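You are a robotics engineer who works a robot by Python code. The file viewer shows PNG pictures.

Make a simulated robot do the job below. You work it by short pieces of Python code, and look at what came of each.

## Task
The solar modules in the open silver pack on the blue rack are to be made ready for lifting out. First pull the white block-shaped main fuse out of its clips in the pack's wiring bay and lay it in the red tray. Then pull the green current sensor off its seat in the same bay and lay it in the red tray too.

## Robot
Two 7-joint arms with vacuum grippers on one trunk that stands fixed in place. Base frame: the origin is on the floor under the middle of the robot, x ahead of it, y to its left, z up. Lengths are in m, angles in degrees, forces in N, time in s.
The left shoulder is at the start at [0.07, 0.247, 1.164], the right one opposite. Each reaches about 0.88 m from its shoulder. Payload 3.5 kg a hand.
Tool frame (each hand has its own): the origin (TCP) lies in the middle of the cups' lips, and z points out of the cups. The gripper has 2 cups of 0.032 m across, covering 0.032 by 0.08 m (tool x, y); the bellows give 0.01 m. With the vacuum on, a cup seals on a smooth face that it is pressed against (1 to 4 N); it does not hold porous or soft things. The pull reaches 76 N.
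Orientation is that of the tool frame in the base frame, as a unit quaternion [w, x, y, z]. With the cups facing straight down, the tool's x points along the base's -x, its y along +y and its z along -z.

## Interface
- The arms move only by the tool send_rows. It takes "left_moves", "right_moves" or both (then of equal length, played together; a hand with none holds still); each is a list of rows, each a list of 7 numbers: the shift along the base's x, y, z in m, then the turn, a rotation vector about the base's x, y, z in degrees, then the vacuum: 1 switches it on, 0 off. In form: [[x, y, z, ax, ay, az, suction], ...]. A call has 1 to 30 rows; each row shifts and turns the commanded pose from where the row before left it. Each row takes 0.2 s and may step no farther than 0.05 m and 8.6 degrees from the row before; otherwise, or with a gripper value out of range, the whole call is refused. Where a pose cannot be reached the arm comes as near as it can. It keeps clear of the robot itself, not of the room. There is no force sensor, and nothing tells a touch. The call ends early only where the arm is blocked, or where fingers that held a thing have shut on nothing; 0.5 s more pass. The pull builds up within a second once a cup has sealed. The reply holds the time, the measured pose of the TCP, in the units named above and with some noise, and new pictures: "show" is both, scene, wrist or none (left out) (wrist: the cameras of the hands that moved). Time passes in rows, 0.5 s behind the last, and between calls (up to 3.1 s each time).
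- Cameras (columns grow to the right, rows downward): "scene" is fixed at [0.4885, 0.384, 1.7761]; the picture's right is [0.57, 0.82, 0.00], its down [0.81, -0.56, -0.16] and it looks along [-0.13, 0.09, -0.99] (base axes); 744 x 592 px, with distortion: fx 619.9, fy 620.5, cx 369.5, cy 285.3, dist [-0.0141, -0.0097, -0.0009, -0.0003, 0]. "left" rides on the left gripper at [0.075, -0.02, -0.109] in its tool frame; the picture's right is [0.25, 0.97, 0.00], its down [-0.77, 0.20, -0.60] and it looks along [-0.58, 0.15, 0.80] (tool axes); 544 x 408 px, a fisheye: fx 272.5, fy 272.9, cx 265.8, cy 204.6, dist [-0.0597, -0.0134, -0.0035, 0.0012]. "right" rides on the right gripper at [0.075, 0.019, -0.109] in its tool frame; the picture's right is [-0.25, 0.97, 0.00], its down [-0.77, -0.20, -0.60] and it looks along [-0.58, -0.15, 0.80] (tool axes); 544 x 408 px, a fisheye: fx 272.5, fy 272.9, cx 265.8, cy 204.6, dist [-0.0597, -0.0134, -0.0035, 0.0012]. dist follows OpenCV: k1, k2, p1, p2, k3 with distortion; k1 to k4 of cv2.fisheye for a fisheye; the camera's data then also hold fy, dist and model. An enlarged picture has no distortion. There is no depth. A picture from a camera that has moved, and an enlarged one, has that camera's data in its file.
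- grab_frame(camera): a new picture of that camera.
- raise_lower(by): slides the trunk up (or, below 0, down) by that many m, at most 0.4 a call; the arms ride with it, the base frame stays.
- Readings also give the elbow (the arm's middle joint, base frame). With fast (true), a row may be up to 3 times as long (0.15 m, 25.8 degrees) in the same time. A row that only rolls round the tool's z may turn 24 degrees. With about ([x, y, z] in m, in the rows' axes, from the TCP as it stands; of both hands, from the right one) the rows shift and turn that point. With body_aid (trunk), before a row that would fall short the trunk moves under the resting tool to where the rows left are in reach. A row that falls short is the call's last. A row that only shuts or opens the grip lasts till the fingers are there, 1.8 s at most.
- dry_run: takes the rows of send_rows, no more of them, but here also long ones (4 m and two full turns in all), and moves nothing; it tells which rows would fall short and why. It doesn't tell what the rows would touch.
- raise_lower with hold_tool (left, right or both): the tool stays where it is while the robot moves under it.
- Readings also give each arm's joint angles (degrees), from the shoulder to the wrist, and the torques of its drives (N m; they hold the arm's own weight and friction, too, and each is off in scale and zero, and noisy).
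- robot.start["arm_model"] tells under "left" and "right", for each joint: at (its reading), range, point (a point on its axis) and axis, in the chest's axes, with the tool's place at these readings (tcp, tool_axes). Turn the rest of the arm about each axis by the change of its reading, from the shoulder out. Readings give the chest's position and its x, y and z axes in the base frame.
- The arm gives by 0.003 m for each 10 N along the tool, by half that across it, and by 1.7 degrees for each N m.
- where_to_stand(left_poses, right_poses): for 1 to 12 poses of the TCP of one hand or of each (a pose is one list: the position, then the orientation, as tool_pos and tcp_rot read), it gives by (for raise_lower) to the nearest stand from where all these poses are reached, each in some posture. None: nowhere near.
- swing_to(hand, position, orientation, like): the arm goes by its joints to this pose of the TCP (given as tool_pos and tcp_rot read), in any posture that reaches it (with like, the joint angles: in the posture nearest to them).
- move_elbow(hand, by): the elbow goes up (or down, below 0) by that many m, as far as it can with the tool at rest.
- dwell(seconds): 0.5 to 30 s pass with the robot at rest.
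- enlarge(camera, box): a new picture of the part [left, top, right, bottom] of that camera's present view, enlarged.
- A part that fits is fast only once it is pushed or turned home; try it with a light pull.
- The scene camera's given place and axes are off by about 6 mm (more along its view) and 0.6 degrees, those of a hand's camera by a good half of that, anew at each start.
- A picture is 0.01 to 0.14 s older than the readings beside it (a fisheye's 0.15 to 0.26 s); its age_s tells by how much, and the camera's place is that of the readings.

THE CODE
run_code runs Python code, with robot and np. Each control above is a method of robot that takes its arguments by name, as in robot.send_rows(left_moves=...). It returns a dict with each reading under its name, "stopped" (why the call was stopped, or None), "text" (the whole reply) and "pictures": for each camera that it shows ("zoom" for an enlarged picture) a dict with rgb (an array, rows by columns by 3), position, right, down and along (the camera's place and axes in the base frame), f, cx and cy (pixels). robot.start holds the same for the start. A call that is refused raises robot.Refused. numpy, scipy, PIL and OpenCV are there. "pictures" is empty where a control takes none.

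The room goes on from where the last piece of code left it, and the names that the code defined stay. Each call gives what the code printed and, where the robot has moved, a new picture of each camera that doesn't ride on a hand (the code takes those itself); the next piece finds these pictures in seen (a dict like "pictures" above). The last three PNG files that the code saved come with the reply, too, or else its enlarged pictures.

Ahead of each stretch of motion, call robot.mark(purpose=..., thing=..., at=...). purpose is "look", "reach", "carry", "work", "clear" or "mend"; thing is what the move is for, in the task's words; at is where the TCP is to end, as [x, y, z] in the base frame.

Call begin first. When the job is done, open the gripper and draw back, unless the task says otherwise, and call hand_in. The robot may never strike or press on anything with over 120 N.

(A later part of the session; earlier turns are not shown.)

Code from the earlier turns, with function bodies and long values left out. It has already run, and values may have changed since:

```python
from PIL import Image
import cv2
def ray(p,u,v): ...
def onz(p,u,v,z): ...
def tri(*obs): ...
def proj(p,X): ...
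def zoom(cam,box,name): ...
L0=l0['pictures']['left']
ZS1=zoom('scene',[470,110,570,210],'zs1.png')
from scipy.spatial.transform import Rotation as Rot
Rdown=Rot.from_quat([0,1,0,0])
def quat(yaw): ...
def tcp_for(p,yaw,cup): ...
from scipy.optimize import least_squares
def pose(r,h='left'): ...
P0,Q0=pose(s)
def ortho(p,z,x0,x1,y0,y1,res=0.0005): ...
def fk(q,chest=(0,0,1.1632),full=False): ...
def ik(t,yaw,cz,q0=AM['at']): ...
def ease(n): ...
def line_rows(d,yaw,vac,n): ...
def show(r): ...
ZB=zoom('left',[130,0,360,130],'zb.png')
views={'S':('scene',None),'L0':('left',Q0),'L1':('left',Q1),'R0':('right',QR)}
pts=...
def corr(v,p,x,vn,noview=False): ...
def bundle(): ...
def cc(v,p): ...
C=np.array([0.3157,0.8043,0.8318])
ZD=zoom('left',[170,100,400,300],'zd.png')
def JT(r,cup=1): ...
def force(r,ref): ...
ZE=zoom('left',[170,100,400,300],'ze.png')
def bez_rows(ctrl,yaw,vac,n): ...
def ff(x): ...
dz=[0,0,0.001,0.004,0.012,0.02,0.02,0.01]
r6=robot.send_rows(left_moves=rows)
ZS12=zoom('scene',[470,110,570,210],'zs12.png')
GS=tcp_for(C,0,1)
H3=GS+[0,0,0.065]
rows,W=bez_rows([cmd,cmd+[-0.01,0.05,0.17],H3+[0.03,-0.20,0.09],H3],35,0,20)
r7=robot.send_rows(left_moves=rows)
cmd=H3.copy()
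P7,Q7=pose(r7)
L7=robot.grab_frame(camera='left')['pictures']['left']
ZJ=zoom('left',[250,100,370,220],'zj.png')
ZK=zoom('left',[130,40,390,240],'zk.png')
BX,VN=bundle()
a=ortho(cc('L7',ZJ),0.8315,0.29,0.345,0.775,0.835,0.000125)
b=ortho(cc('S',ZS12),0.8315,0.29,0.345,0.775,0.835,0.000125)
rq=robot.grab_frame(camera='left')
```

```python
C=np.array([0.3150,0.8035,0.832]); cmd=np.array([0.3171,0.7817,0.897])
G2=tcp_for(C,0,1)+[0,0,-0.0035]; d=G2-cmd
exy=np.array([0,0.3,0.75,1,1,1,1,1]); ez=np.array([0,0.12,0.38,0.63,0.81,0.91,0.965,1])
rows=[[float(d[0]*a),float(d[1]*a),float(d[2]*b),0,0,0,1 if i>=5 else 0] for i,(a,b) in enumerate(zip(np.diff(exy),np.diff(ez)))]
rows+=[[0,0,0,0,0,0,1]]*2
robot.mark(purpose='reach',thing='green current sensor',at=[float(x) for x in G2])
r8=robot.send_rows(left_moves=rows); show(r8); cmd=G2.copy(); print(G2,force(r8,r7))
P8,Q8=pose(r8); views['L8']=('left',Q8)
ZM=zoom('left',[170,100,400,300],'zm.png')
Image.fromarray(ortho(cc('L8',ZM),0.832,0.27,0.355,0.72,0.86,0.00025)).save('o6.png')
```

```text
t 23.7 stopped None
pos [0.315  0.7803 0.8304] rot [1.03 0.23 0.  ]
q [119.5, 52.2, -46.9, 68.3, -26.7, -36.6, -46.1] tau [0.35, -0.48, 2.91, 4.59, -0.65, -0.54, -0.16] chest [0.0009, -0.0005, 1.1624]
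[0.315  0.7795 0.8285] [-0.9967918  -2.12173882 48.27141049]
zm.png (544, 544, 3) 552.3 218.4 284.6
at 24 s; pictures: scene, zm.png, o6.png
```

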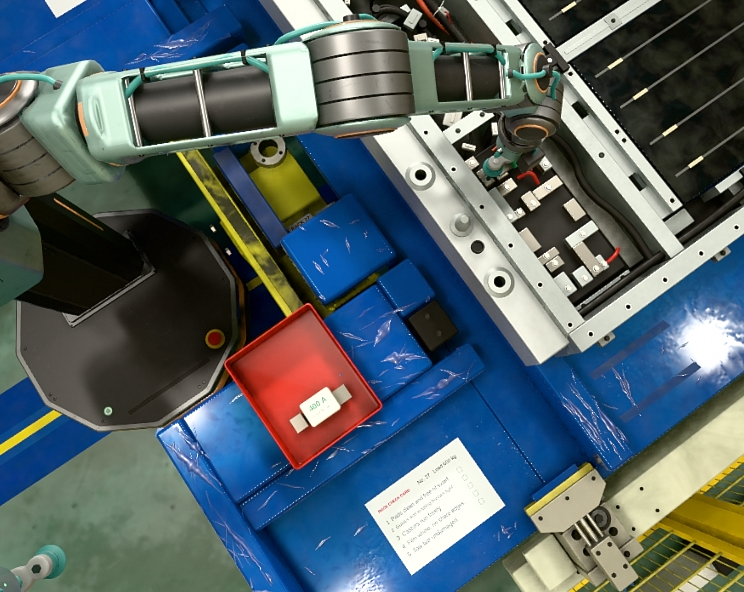

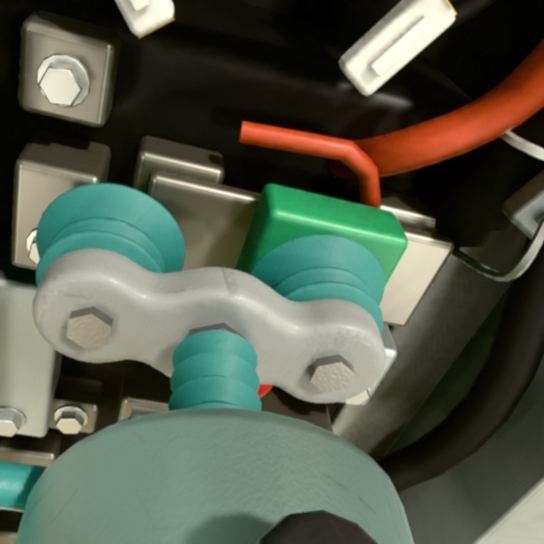

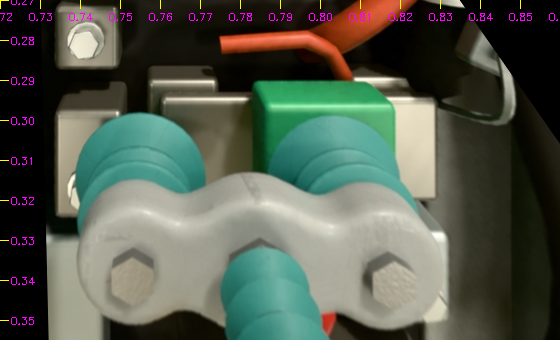

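```python
dz=[0.002,0.003,0.003,0.003,0.003,0.004,0.005,0.008,0.013,0.016,0.012,0.005]
rows=[[0,0,z_,0,0,0,1] for z_ in dz]
cmd=G2+[0,0,sum(dz)]
robot.mark(purpose='work',thing='green current sensor',at=[float(x) for x in cmd])
r9=robot.send_rows(left_moves=rows); show(r9); print(cmd,force(r9,r7))
P9,Q9=pose(r9); views['L9']=('left',Q9)
ZN=zoom('left',[170,100,400,300],'zn.png')
ZO=zoom('left',[130,40,390,240],'zo.png')
ZS13=zoom('scene',[470,110,570,210],'zs13.png')
```

```text
t 26.6 stopped None
pos [0.3141 0.7786 0.9059] rot [-0.11  0.11  0.11]
q [131.2, 47.8, -56.7, 71.7, -29.4, -42.8, -45.6] tau [9.55, -13.57, -2.19, -6.57, -0.14, -0.15, -0.11] chest [0.0001, 0.0004, 1.1633]
[0.315  0.7795 0.9055] [0.08622949 0.25857871 1.54858256]
zn.png (544, 544, 3) 552.3 218.4 284.6
zo.png (544, 544, 3) 420.7 287.8 415.4
zs13.png (590, 744, 3) 3649.4 -515.9 1033.0
at 27 s; pictures: scene, zn.png, zo.png, zs13.png
```

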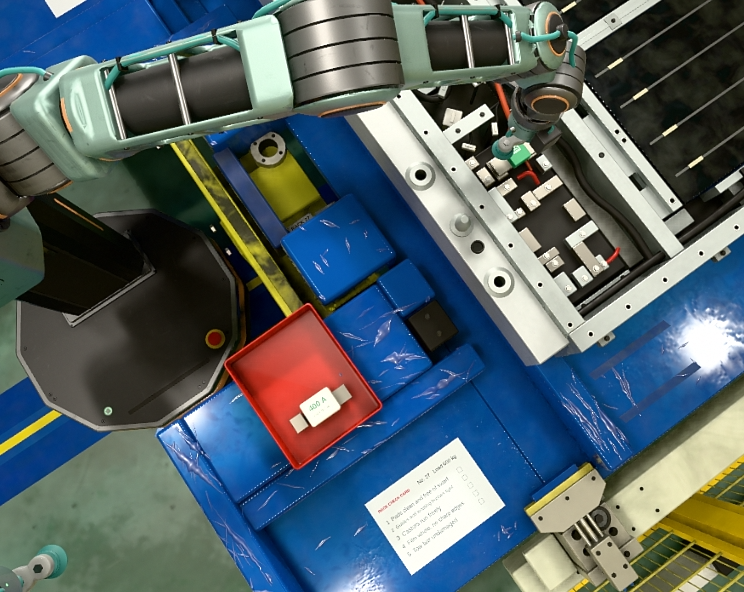

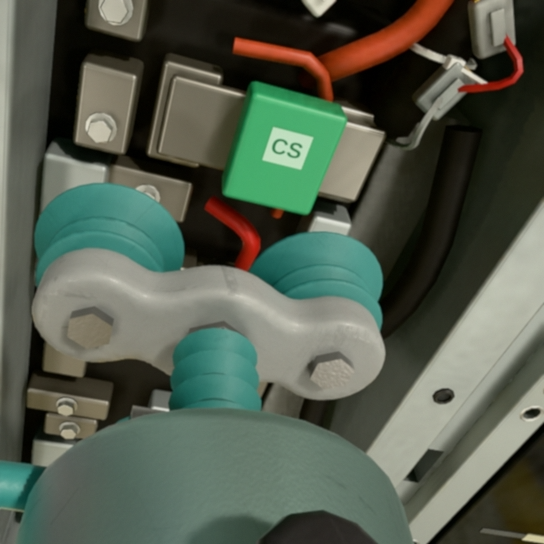

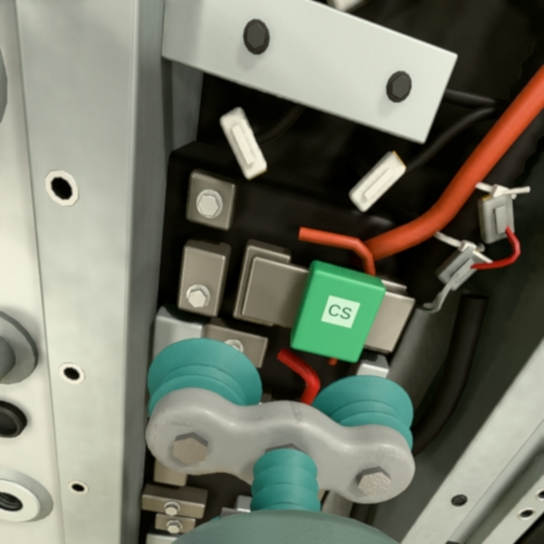

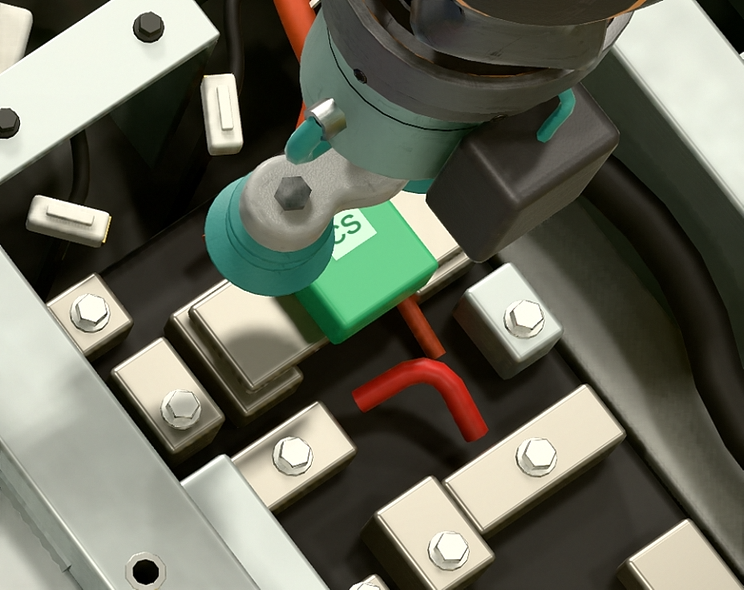

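```python
for n,a,b in [('red end',(ZS1,358,402),('L1',ZB,342,253)),('red bend',(ZS1,437,374),('L1',ZB,393,250)),('red end2',(ZS1,478,436),('L1',ZB,410,308)),('or end',(ZS1,436,355),('L1',ZB,411,224)),('conn',(ZS1,222,113),('L7',ZK,378,177)),('or end0',(ZS1,208,242),('L7',ZK,297,232)),('or bend',(ZS1,278,185),('L7',ZK,356,243))]:
    print(n,*[np.round(x,4) for x in tri((cc('S',a[0]),*a[1:]),(cc(b[0],b[1]),*b[2:]))])
# camera in tool frame
def toolcam(p):
    q=dict(p); Rm=Rot.from_rotvec(BX[9:12])
    q['position']=Q0.inv().apply(L0['position']-P0)+BX[6:9]
    for k in('right','down','along'): q[k]=Rm.apply(Q0.inv().apply(L0[k]))
    return q
def teal(p):
    h=cv2.cvtColor(cv2.GaussianBlur(p['rgb'],(3,3),0),cv2.COLOR_RGB2HSV); return (h[...,0]>80)&(h[...,0]<100)&(h[...,1]>70)&(h[...,2]>45)
def lip(p,c,angs):
    m=teal(p); out=[]
    for a in np.radians(angs):
        d=np.array([np.cos(a),-np.sin(a)]); last=None
        for t in np.arange(20,100,0.5):
            u,v=c+d*t
            if m[int(round(v)),int(round(u))]: last=(u,v)
            elif last is not None and t-np.hypot(*(np.array(last)-c))>4: break
        if last: out.append(last)
    return out
def yoke(p,bA,bB,zb=None):
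    q=toolcam(p); A=lip(p,np.array([107,243.]),np.arange(10,175,15)); B=lip(p,np.array([314,285.]),np.arange(10,150,15))
    def f(x):
        R=Rot.from_rotvec([x[3],x[4],0]); e=[]
        for L,c in((A,-1),(B,1)):
            for u,v in L:
                o,d=ray(q,u,v); o=R.inv().apply(o-x[:3]); d=R.inv().apply(d); X=o+d*(-0.0012-o[2])/d[2]; e.append((np.hypot(X[0],X[1]-c*0.024)-0.0163)*4000)
        for b,c in((bA,-1),(bB,1)): e+=list(2*(proj(q,R.apply([0,c*0.024,x[5] if zb is None else zb])+x[:3])-b))
        if zb is None: e+=[x[3]*300,x[4]*300]
        return e
    r=least_squares(f,[0,0,0,0,0,-0.035],loss='soft_l1',x_scale=0.001); return r.x,np.abs(r.fun).max()
x0,e=yoke(ZN,(90,330),(332,375)); print(np.round(x0,4),e); ZBOLT=x0[5]
for n,p,a,b in [('free',ZN,(90,330),(332,375)),('fuse hang',ZE,(94,336),(331,363)),('press fuse',ZD,(91,328),(330,369)),('press sensor',ZM,(90,330),(333,379))]:
    x,e=yoke(p,a,b,ZBOLT); print(n,np.round(x[:3]*1000,1),np.round(np.degrees(x[3:5]),1),round(e,1))
```

```text
red end [0.3501 0.7863 0.8113] [0.0004 0.0004]
red bend [0.3568 0.8046 0.8215] [0.0004 0.0004]
red end2 [0.377  0.8067 0.814 ] [0.0003 0.0003]
or end [0.351  0.8145 0.8069] [0.0005 0.0005]
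conn [0.2607 0.8043 0.8144] [0.0002 0.0002]
or end0 [0.2887 0.7795 0.8121] [0. 0.]
or bend [0.2864 0.8052 0.8128] [0.0002 0.0002]
[-0.0006 -0.0001  0.0008  0.0105 -0.0003 -0.0284] 3.140855289438896
free [-0.6 -0.2  0.8] [ 0.9 -0.1] 2.4
fuse hang [-1.  -1.8  2.2] [5.5 0.1] 2.4
press fuse [-0.9 -0.3  2.2] [0.9 0.1] 2.4
press sensor [-0.7  0.3  0. ] [-0.6 -0.8] 2.6
at 27 s; pictures: none, as the robot has not moved
```

```python
cmd=np.array([0.3146,0.7791,0.9056])
G3=tcp_for(C+[0.001,0,0],90,-1); H4=G3+[0,0,0.033]
w=np.array([0.3,0.7]+[1]*9+[0.7,0.3]); w=w/w.sum(); d=H4-cmd
rows=[[*map(float,d*k),0,0,float(90*k),0] for k in w]
print(robot.dry_run(left_moves=rows+[[0,0,-0.037,0,0,0,0],[0,0,0.005,0,-15,0,0],[0,0,0.06,0,0,0,0]])['text'])
robot.mark(purpose='mend',thing='green current sensor',at=[float(x) for x in G3])
r10=robot.send_rows(left_moves=rows); show(r10); cmd=H4.copy(); print(cmd)
P10,Q10=pose(r10); views['L10']=('left',Q10)
ZP=zoom('left',[140,70,370,270],'zp.png')
im=ortho(cc('L10',ZP),0.832,0.24,0.355,0.75,0.86,0.0002)
cv2.circle(im,(int((C[1]-0.75)/0.0002),int((C[0]-0.24)/0.0002)),80,(255,0,0),1); Image.fromarray(im).save('o7.png')
```

```text
every row is in reach
t 29.6 stopped None
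pos [0.2931 0.8035 0.8651] rot [-0.13 -0.   90.16]
q [139.5, 60.2, -42.2, 67.3, 4.1, -44.9, 18.9] tau [7.88, -16.86, 1.13, -7.02, -0.07, -0.14, -0.1] chest [0.0002, 0.0006, 1.1634]
[0.292  0.8035 0.865 ]
zp.png (544, 544, 3) 527.3 302.4 362.3
at 30 s; pictures: scene, zp.png, o7.png
```

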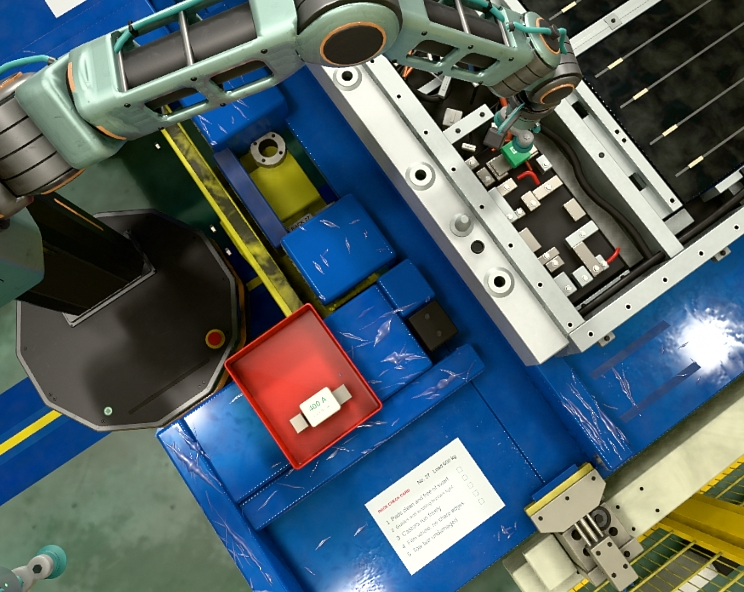

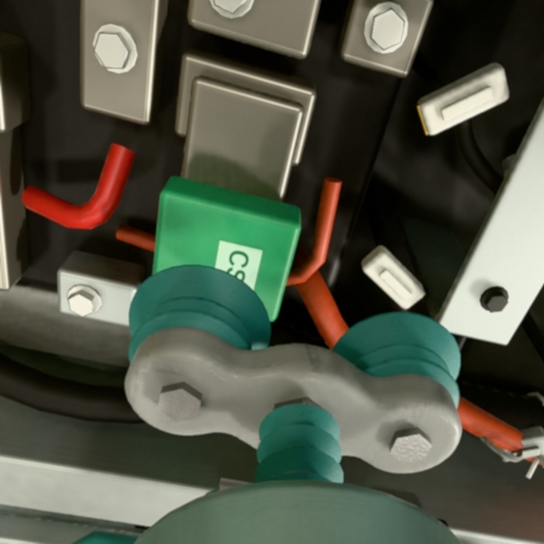

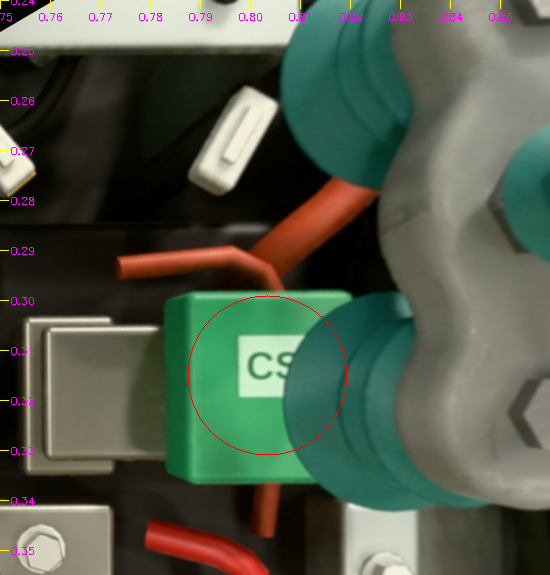

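```python
# PnP of the present view on known points, then the cup's place in the same frame
known={n:tri(*[(cc(v,p),u,w) for v,p,u,w in pts[n]])[0] for n in ('b3','b4','b12','bb1','b5','cs')}
known['l1']=onz(cc('L7',ZJ),171,169,0.832); known['l2']=onz(cc('L7',ZJ),148,237,0.832)
ob=[('b3',388,28),('b4',82,301),('bb1',496,301),('b5',112,50),('l1',263,250),('l2',219,240)]
def cam_at(p,t,R):
    q=toolcam(p); q['position']=R.apply(q['position'])+t
    for k in('right','down','along'): q[k]=R.apply(q[k])
    return q
def pnp(p,ob,P,Q):
    def f(x):
        q=cam_at(p,P+x[:3],Rot.from_rotvec(x[3:])*Q); return np.r_[np.concatenate([proj(q,known[n])-[u,v] for n,u,v in ob]),x[:3]/0.003,x[3:]/np.radians(0.3)]
    r=least_squares(f,np.zeros(6),x_scale=0.001); print(np.round(r.fun,1)); return P+r.x[:3],Rot.from_rotvec(r.x[3:])*Q
Pt,Qt=pnp(ZP,ob,P10,Q10); print(Pt,(Qt*Rdown.inv()).as_rotvec(degrees=True))
cupc=Pt+Qt.apply([-0.0006,-0.0242,0.0004]); print('cup',cupc,'sensor',C)
ZQ=zoom('left',[170,100,400,300],'zq.png')
ZS14=zoom('scene',[470,90,570,190],'zs14.png')
```

```text
[ 0.1  0.4 -0.5  1.5 -0.6 -0.5  1.  -1.2 -0.8  0.1  0.5 -0.1 -0.2 -0.1
 -0.   0.7 -0.6 -1.2]
[0.29241273 0.80309124 0.86502416] [-0.09946865 -0.31649533 89.80235678]
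cup [0.31661625 0.80360867 0.86473742] sensor [0.315  0.8035 0.832 ]
zq.png (544, 544, 3) 552.3 218.4 284.6
zs14.png (590, 744, 3) 3643.2 -514.7 1149.5
at 30 s; pictures: zq.png, zs14.png
```

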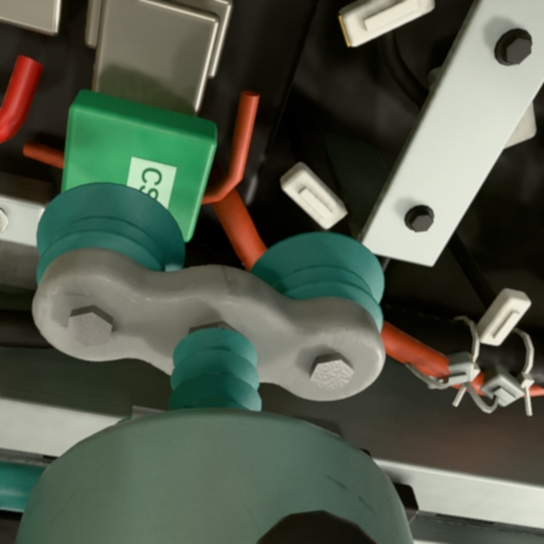

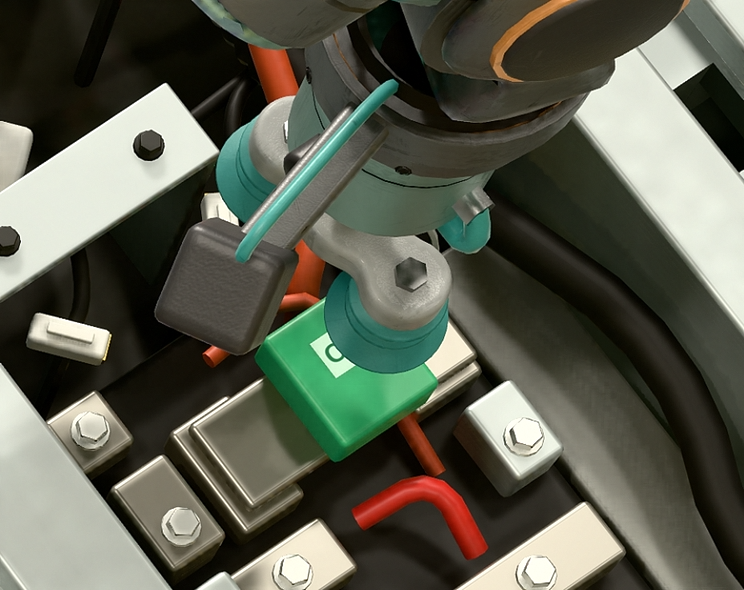

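```python
rows=[[-0.0004,0,-0.007,0,0,0,0],[-0.0005,0,-0.013,0,0,0,0],[0,0,-0.009,0,0,0,0],[0,0,-0.0045,0,0,0,1],[0,0,-0.0025,0,0,0,1]]+[[0,0,0,0,0,0,1]]*4
cmd=cmd+np.sum(rows,0)[:3]
robot.mark(purpose='mend',thing='green current sensor',at=[float(x) for x in cmd])
r11=robot.send_rows(left_moves=rows); show(r11); print(cmd)
def force(r,ref,cup=-1):
    dt=np.array(r['left_joint torques'])-np.array(ref['left_joint torques']); W=np.array([1,1,1,1,4,4,4.])
    return np.round(np.linalg.lstsq(JT(r,cup)*W[:,None],-dt*W,rcond=None)[0],1)
print(force(r11,r10))
Z11=zoom('left',[170,100,400,300],'z11.png')
ZS15=zoom('scene',[470,90,570,190],'zs15.png')
```

```text
t 31.4 stopped None
pos [0.2899 0.8042 0.8303] rot [-0.89 -0.89 90.16]
q [134.0, 63.6, -37.1, 65.3, 3.3, -42.4, 18.6] tau [-1.26, -0.46, -0.07, 5.4, 0.2, 0.03, -0.16] chest [0.0003, -0.0016, 1.1627]
[0.2911 0.8035 0.829 ]
[-3.9 -1.2 47.1]
z11.png (544, 544, 3) 552.3 218.4 284.6
zs15.png (590, 744, 3) 3643.2 -514.7 1149.5
at 31 s; pictures: scene, z11.png, zs15.png
```

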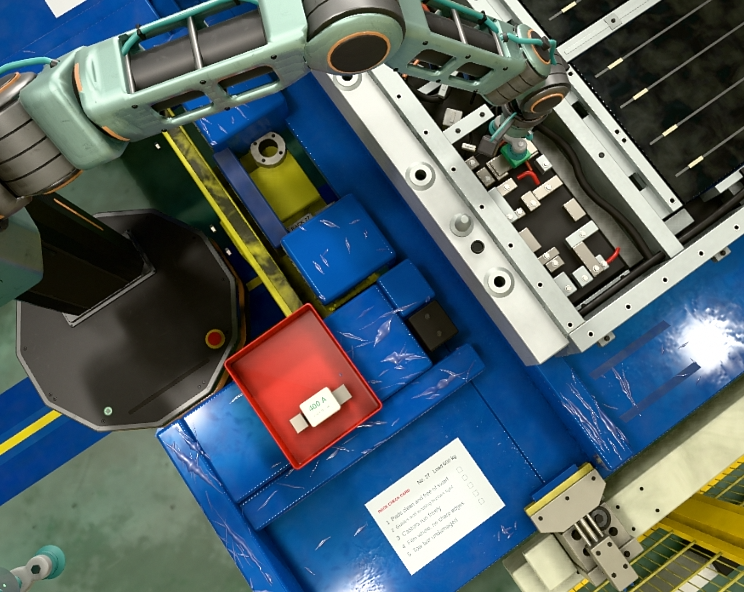

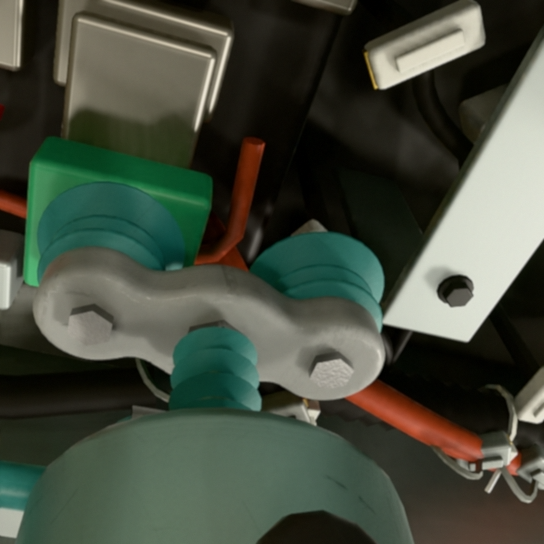

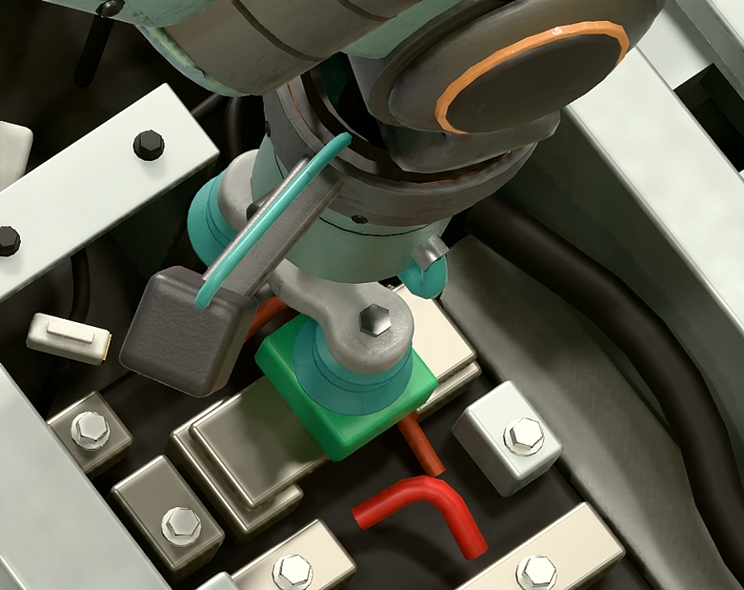

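```python
robot.mark(purpose='work',thing='green current sensor',at=[float(cmd[0]),float(cmd[1]),0.905])
tilt=0; piv=cmd+[0,0,0.02]
def step(rows,name):
    global tilt,piv
    r=robot.send_rows(left_moves=rows,about=[float(x) for x in Rot.from_euler('y',tilt,degrees=True).apply([0,0,0.02])]); show(r)
    t=np.sum(rows,0); tilt+=t[4]; piv=piv+t[:3]
    print('cmd tcp',piv-Rot.from_euler('y',tilt,degrees=True).apply([0,0,0.02]),'tilt',tilt,'F',force(r,r10))
    a=zoom('left',[170,100,400,300],name+'a.png'); b=zoom('scene',[470,90,570,190],name+'b.png'); return r,a,b
r12,Z12,ZS16=step([[0,0,0.0015,0,-1.5,0,1]]*4,'z12')
```

```text
t 32.6 stopped None
pos [0.2924 0.8026 0.8314] rot [-5.48 -5.48 89.8 ]
q [141.7, 65.7, -41.7, 67.8, 0.4, -39.2, 17.7] tau [-0.73, -5.32, -1.04, 1.42, 0.8, 0.06, -0.14] chest [-0.0001, 0.0002, 1.1621]
cmd tcp [0.29319057 0.8035     0.83510956] tilt -6.0 F [-3.  -1.9 32.7]
z12a.png (544, 544, 3) 552.3 218.4 284.6
z12b.png (590, 744, 3) 3643.2 -514.7 1149.5
at 33 s; pictures: scene, z12a.png, z12b.png
```

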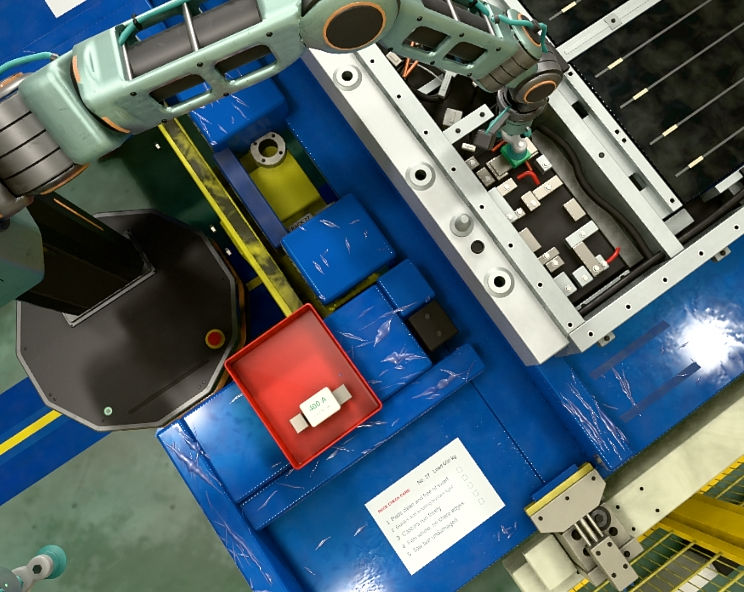

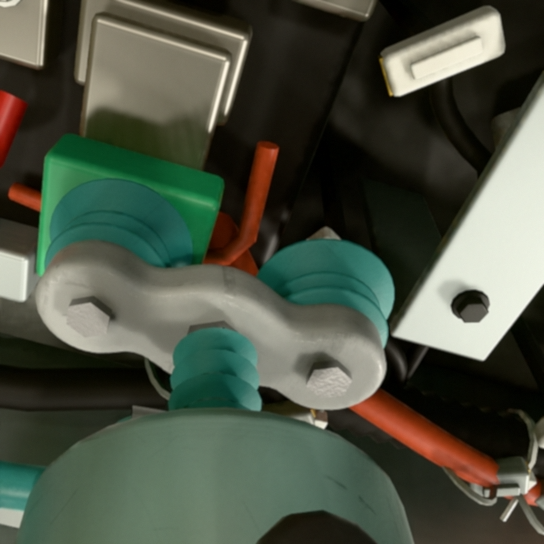

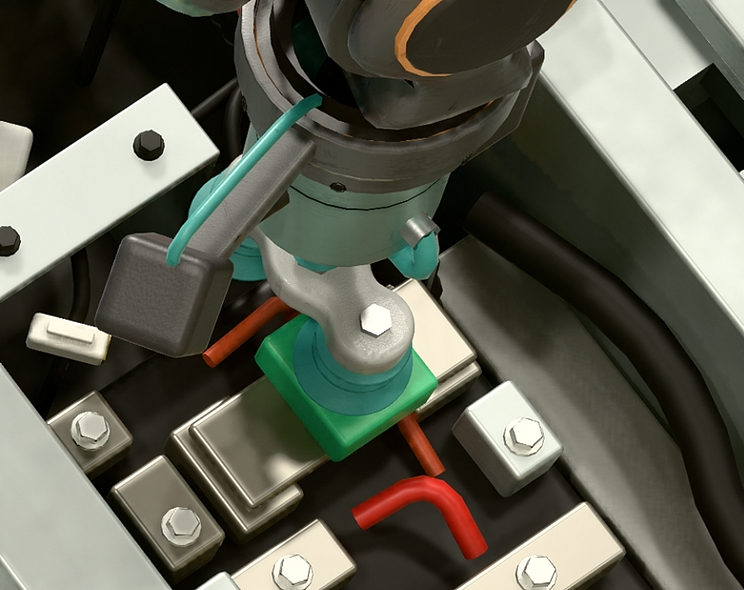

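```python
def tl(r):
    P,Q=pose(r); return np.round((Q*(Rot.from_euler('z',90,degrees=True)*Rdown).inv()).as_rotvec(degrees=True),2)
def teal(p):
    h=cv2.cvtColor(cv2.GaussianBlur(p['rgb'],(3,3),0),cv2.COLOR_RGB2HSV); return (h[...,0]>80)&(h[...,0]<102)&(h[...,1]>70)&(h[...,2]>45)
for n,p,a,b,r in [('free',ZQ,(90,330),(332,375),r10),('sealed',Z11,(90,327),(332,373),r11),('pull1',Z12,(88,320),(329,383),r12)]:
    x,e=yoke(p,a,b,ZBOLT); print(n,np.round(x[:3]*1000,1),np.round(np.degrees(x[3:5]),1),round(e,1),tl(r))
def crop(p): return cv2.resize(p['rgb'][250:520,160:500],None,fx=2,fy=2,interpolation=cv2.INTER_CUBIC)
Image.fromarray(np.hstack([crop(ZS15),crop(ZS16)])).save('cmp.png')
```

```text
free [-1.   0.   0.8] [ 0.5 -0.7] 2.7 [-0.08 -0.08  0.16]
sealed [-1.1  0.   1.1] [ 0.2 -1.6] 2.6 [-0.   -1.13  0.16]
pull1 [-0.9  1.9  0.9] [-5.3 -0.6] 2.1 [-0.   -6.98 -0.08]
at 33 s; pictures: cmp.png
```

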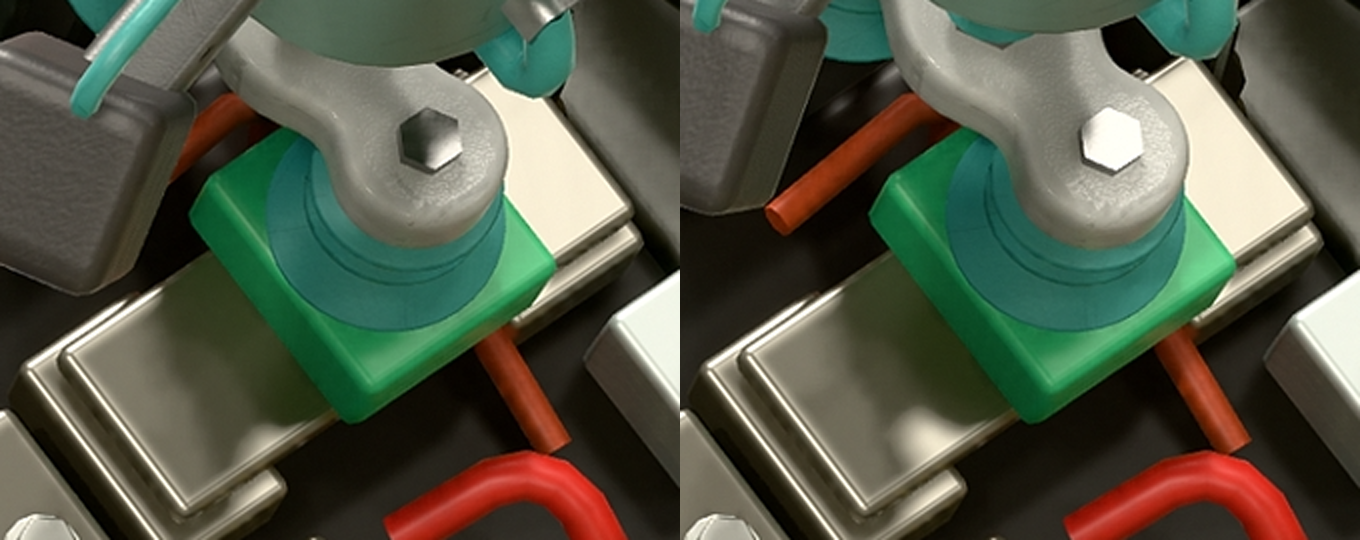

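```python
r13,Z13,ZS17=step([[0,0,0.0005,0,-1.25,0,1]]*4,'z13'); print(tl(r13))
Image.fromarray(np.hstack([crop(ZS16),crop(ZS17)])).save('cmp.png')
```

```text
t 33.6 stopped None
pos [0.2947 0.804  0.8319] rot [-9.31 -9.05 89.74]
q [147.9, 67.2, -46.0, 69.3, -2.6, -37.0, 17.2] tau [-0.06, -7.52, -0.93, 0.67, 0.85, 0.17, -0.12] chest [-0.0003, 0.0017, 1.1626]
cmd tcp [0.29491618 0.8035     0.83736746] tilt -11.0 F [-4.  -2.1 27.4]
z13a.png (544, 544, 3) 552.3 218.4 284.6
z13b.png (590, 744, 3) 3643.2 -514.7 1149.5
[ -0.16 -11.69   0.08]
at 34 s; pictures: scene, z13a.png, z13b.png, cmp.png
```

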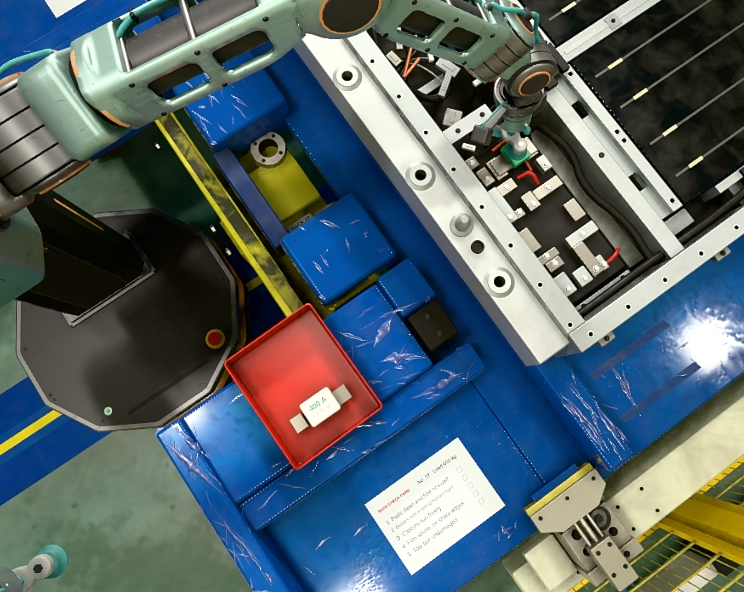

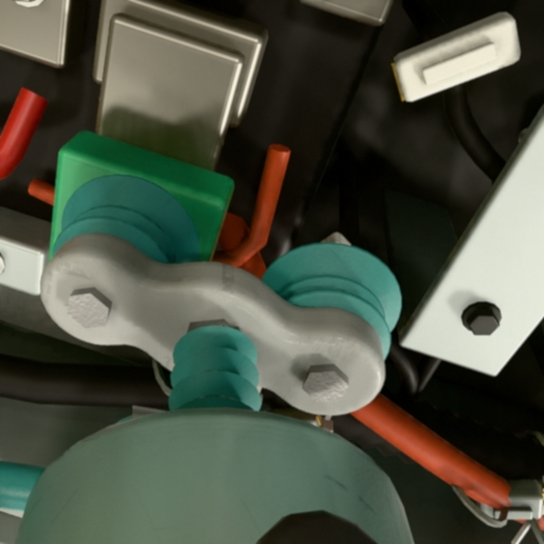

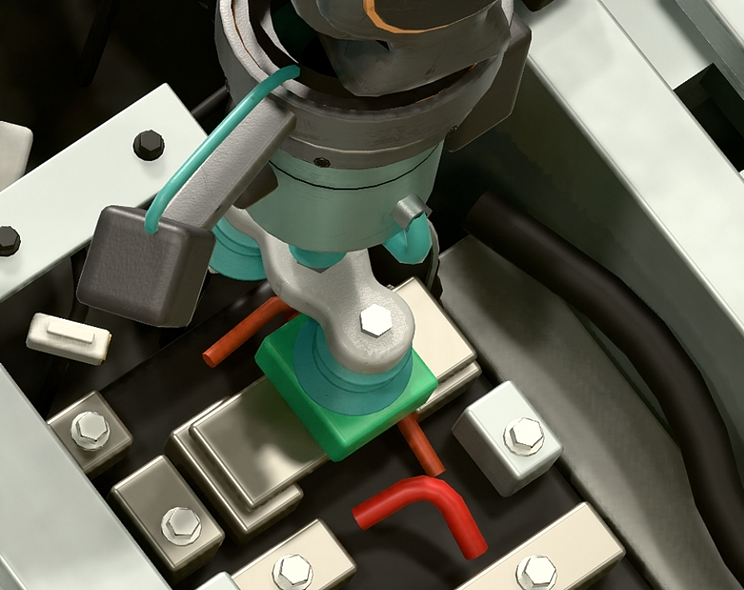

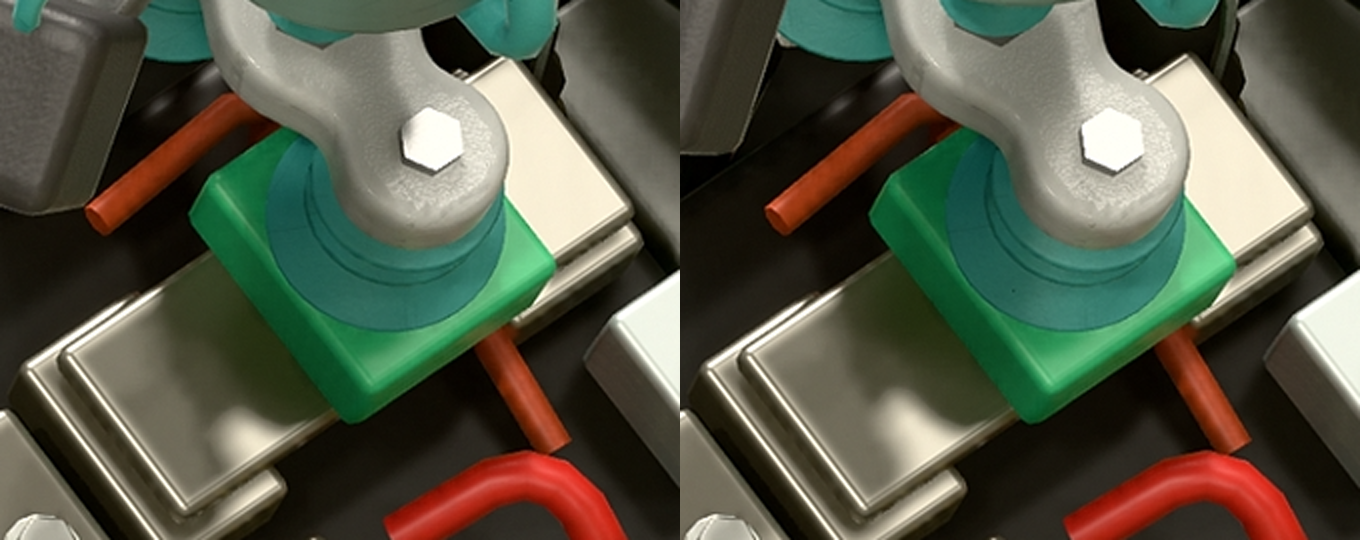

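```python
r14,Z14,ZS18=step([[-0.00025,0,0.0005,0,-1.0,0,1]]*4,'z14'); print(tl(r14))
Image.fromarray(np.hstack([crop(ZS17),crop(ZS18)])).save('cmp.png')
```

```text
t 34.6 stopped None
pos [0.2949 0.804  0.8322] rot [-11.86 -11.48  89.53]
q [152.4, 68.1, -49.8, 70.4, -5.3, -35.5, 17.1] tau [1.2, -10.81, 0.02, -0.9, 0.5, 0.24, -0.07] chest [0.0004, 0.0034, 1.1643]
cmd tcp [0.29527638 0.8035     0.83968148] tilt -15.0 F [-4.3 -1.8 19.7]
z14a.png (544, 544, 3) 552.3 218.4 284.6
z14b.png (590, 744, 3) 3643.2 -514.7 1149.5
[ -0.24 -14.86   0.08]
at 35 s; pictures: scene, z14a.png, z14b.png, cmp.png
```

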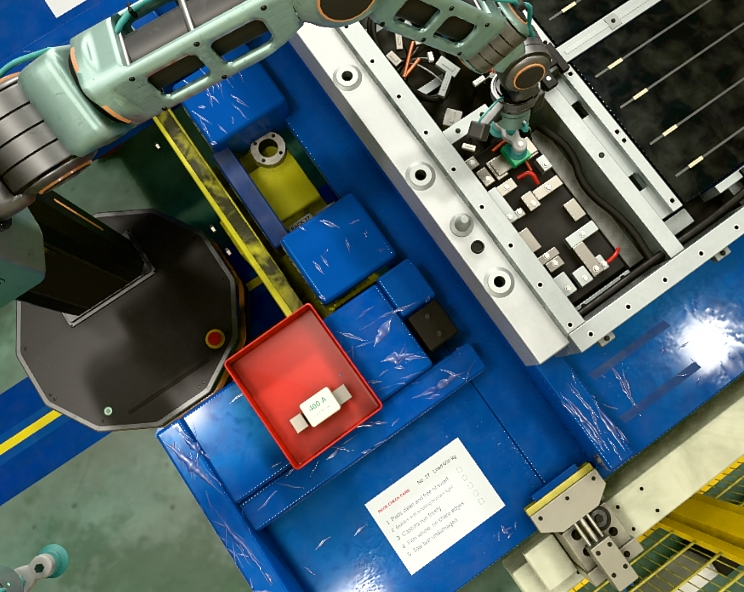

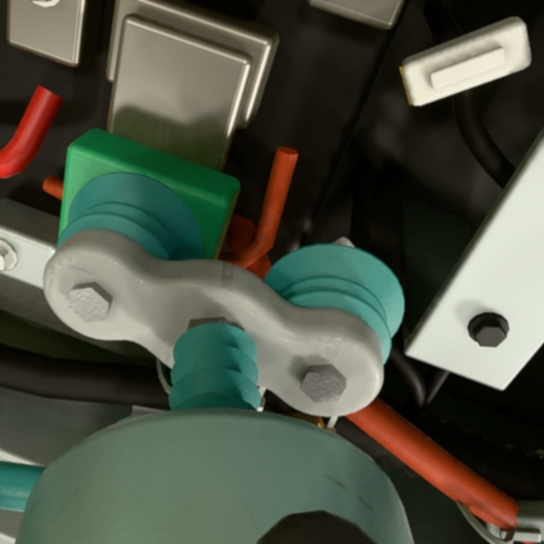

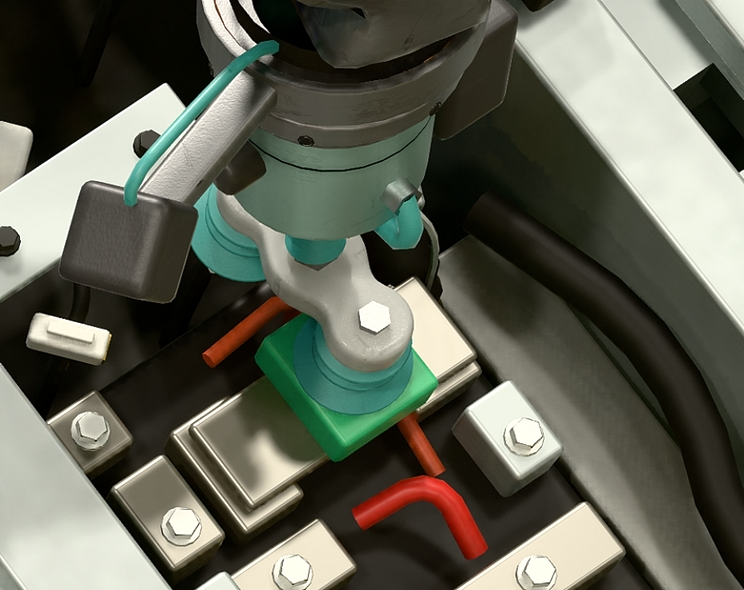

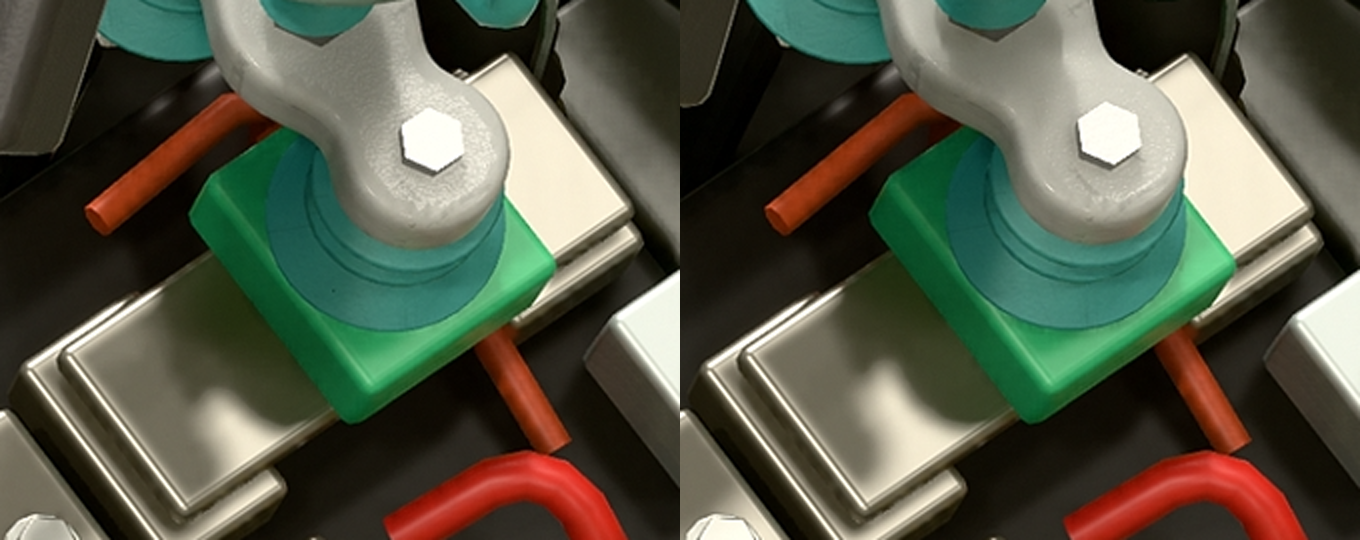

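```python
r15,Z15,ZS19=step([[0.0001,0,0.00075,0,0,0,1]]*4,'z15'); print(tl(r15))
Image.fromarray(np.hstack([crop(ZS18),crop(ZS19)])).save('cmp.png')
```

```text
t 35.6 stopped None
pos [0.2949 0.804  0.8324] rot [-11.99 -11.36  89.45]
q [152.4, 68.1, -49.7, 70.4, -5.2, -35.8, 17.1] tau [3.32, -14.32, 0.78, -3.19, 0.15, 0.58, -0.02] chest [0.0006, 0.0036, 1.1642]
cmd tcp [0.29567638 0.8035     0.84268148] tilt -15.0 F [-4.  -2.9 12.6]
z15a.png (544, 544, 3) 552.3 218.4 284.6
z15b.png (590, 744, 3) 3643.2 -514.7 1149.5
[ -0.41 -14.87   0.  ]
at 36 s; pictures: scene, z15a.png, z15b.png, cmp.png
```

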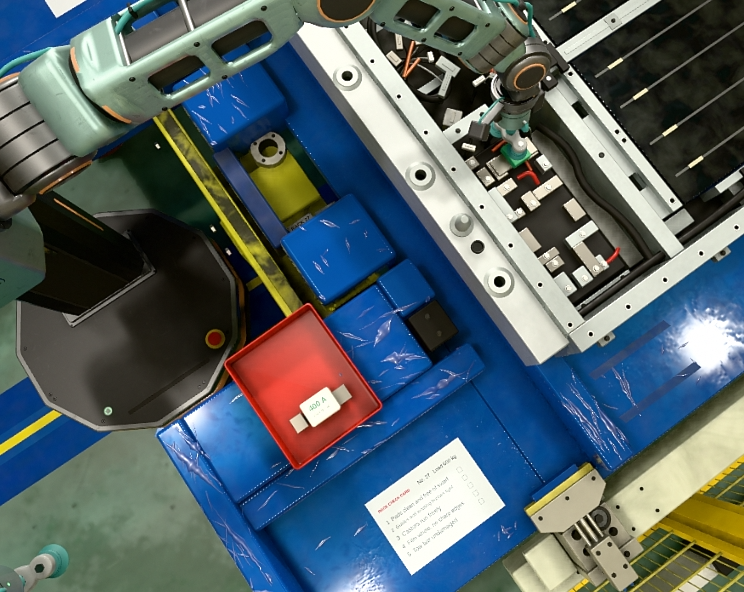

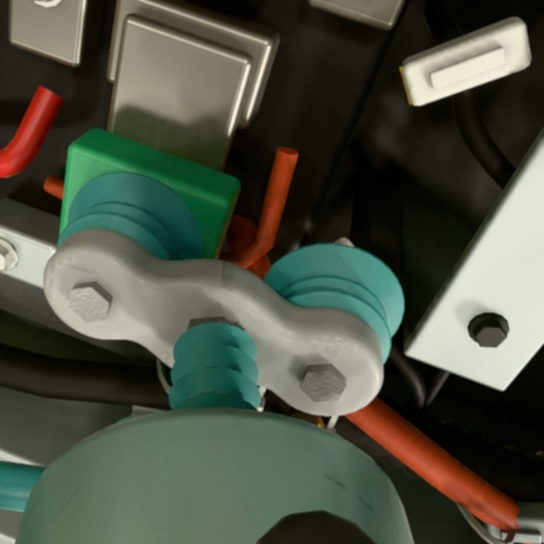

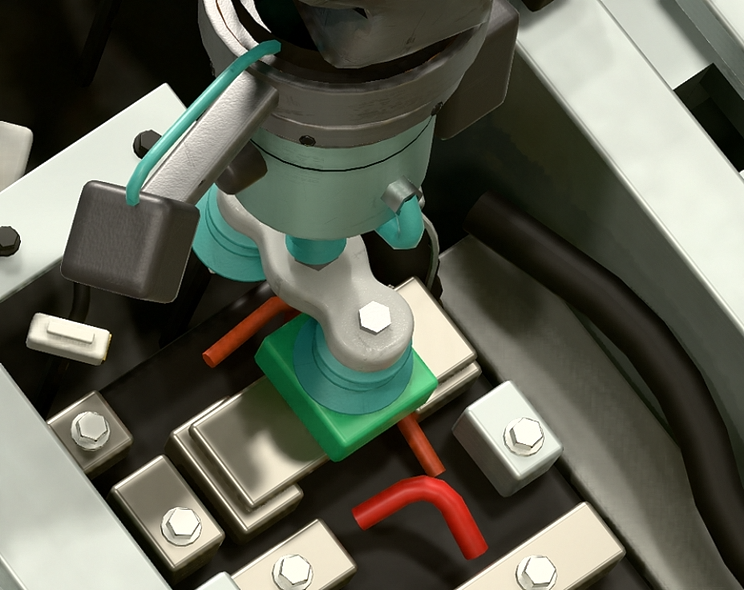

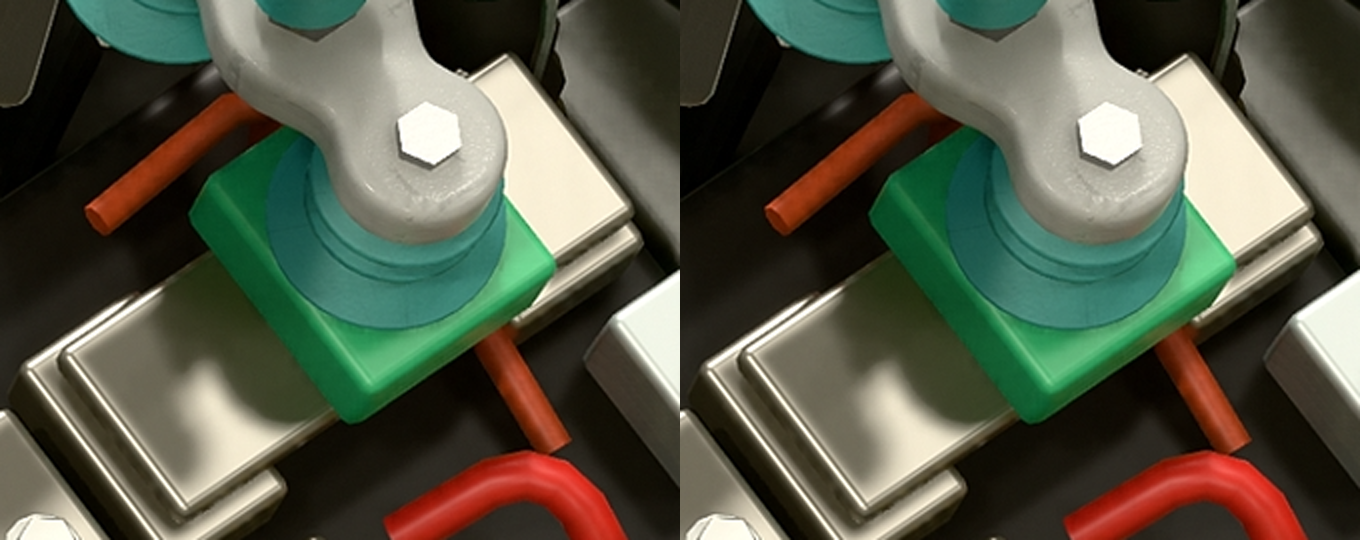

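```python
r16,Z16,ZS20=step([[0,0,0.0007,0,0,0,1]]*3,'z16'); print(tl(r16))
Image.fromarray(np.hstack([crop(ZS19),crop(ZS20)])).save('cmp.png')
```

```text
t 36.3 stopped None
pos [0.2949 0.804  0.8324] rot [-11.99 -11.36  89.45]
q [152.8, 68.0, -50.1, 70.6, -5.4, -35.7, 17.2] tau [3.69, -15.16, 1.17, -4.17, 0.02, 0.92, -0.01] chest [0.0017, 0.0026, 1.163]
cmd tcp [0.29567638 0.8035     0.84478148] tilt -15.0 F [-5.  -4.4 11.8]
z16a.png (544, 544, 3) 552.3 218.4 284.6
z16b.png (590, 744, 3) 3643.2 -514.7 1149.5
[ -0.41 -14.87   0.  ]
at 36 s; pictures: scene, z16a.png, z16b.png, cmp.png
```

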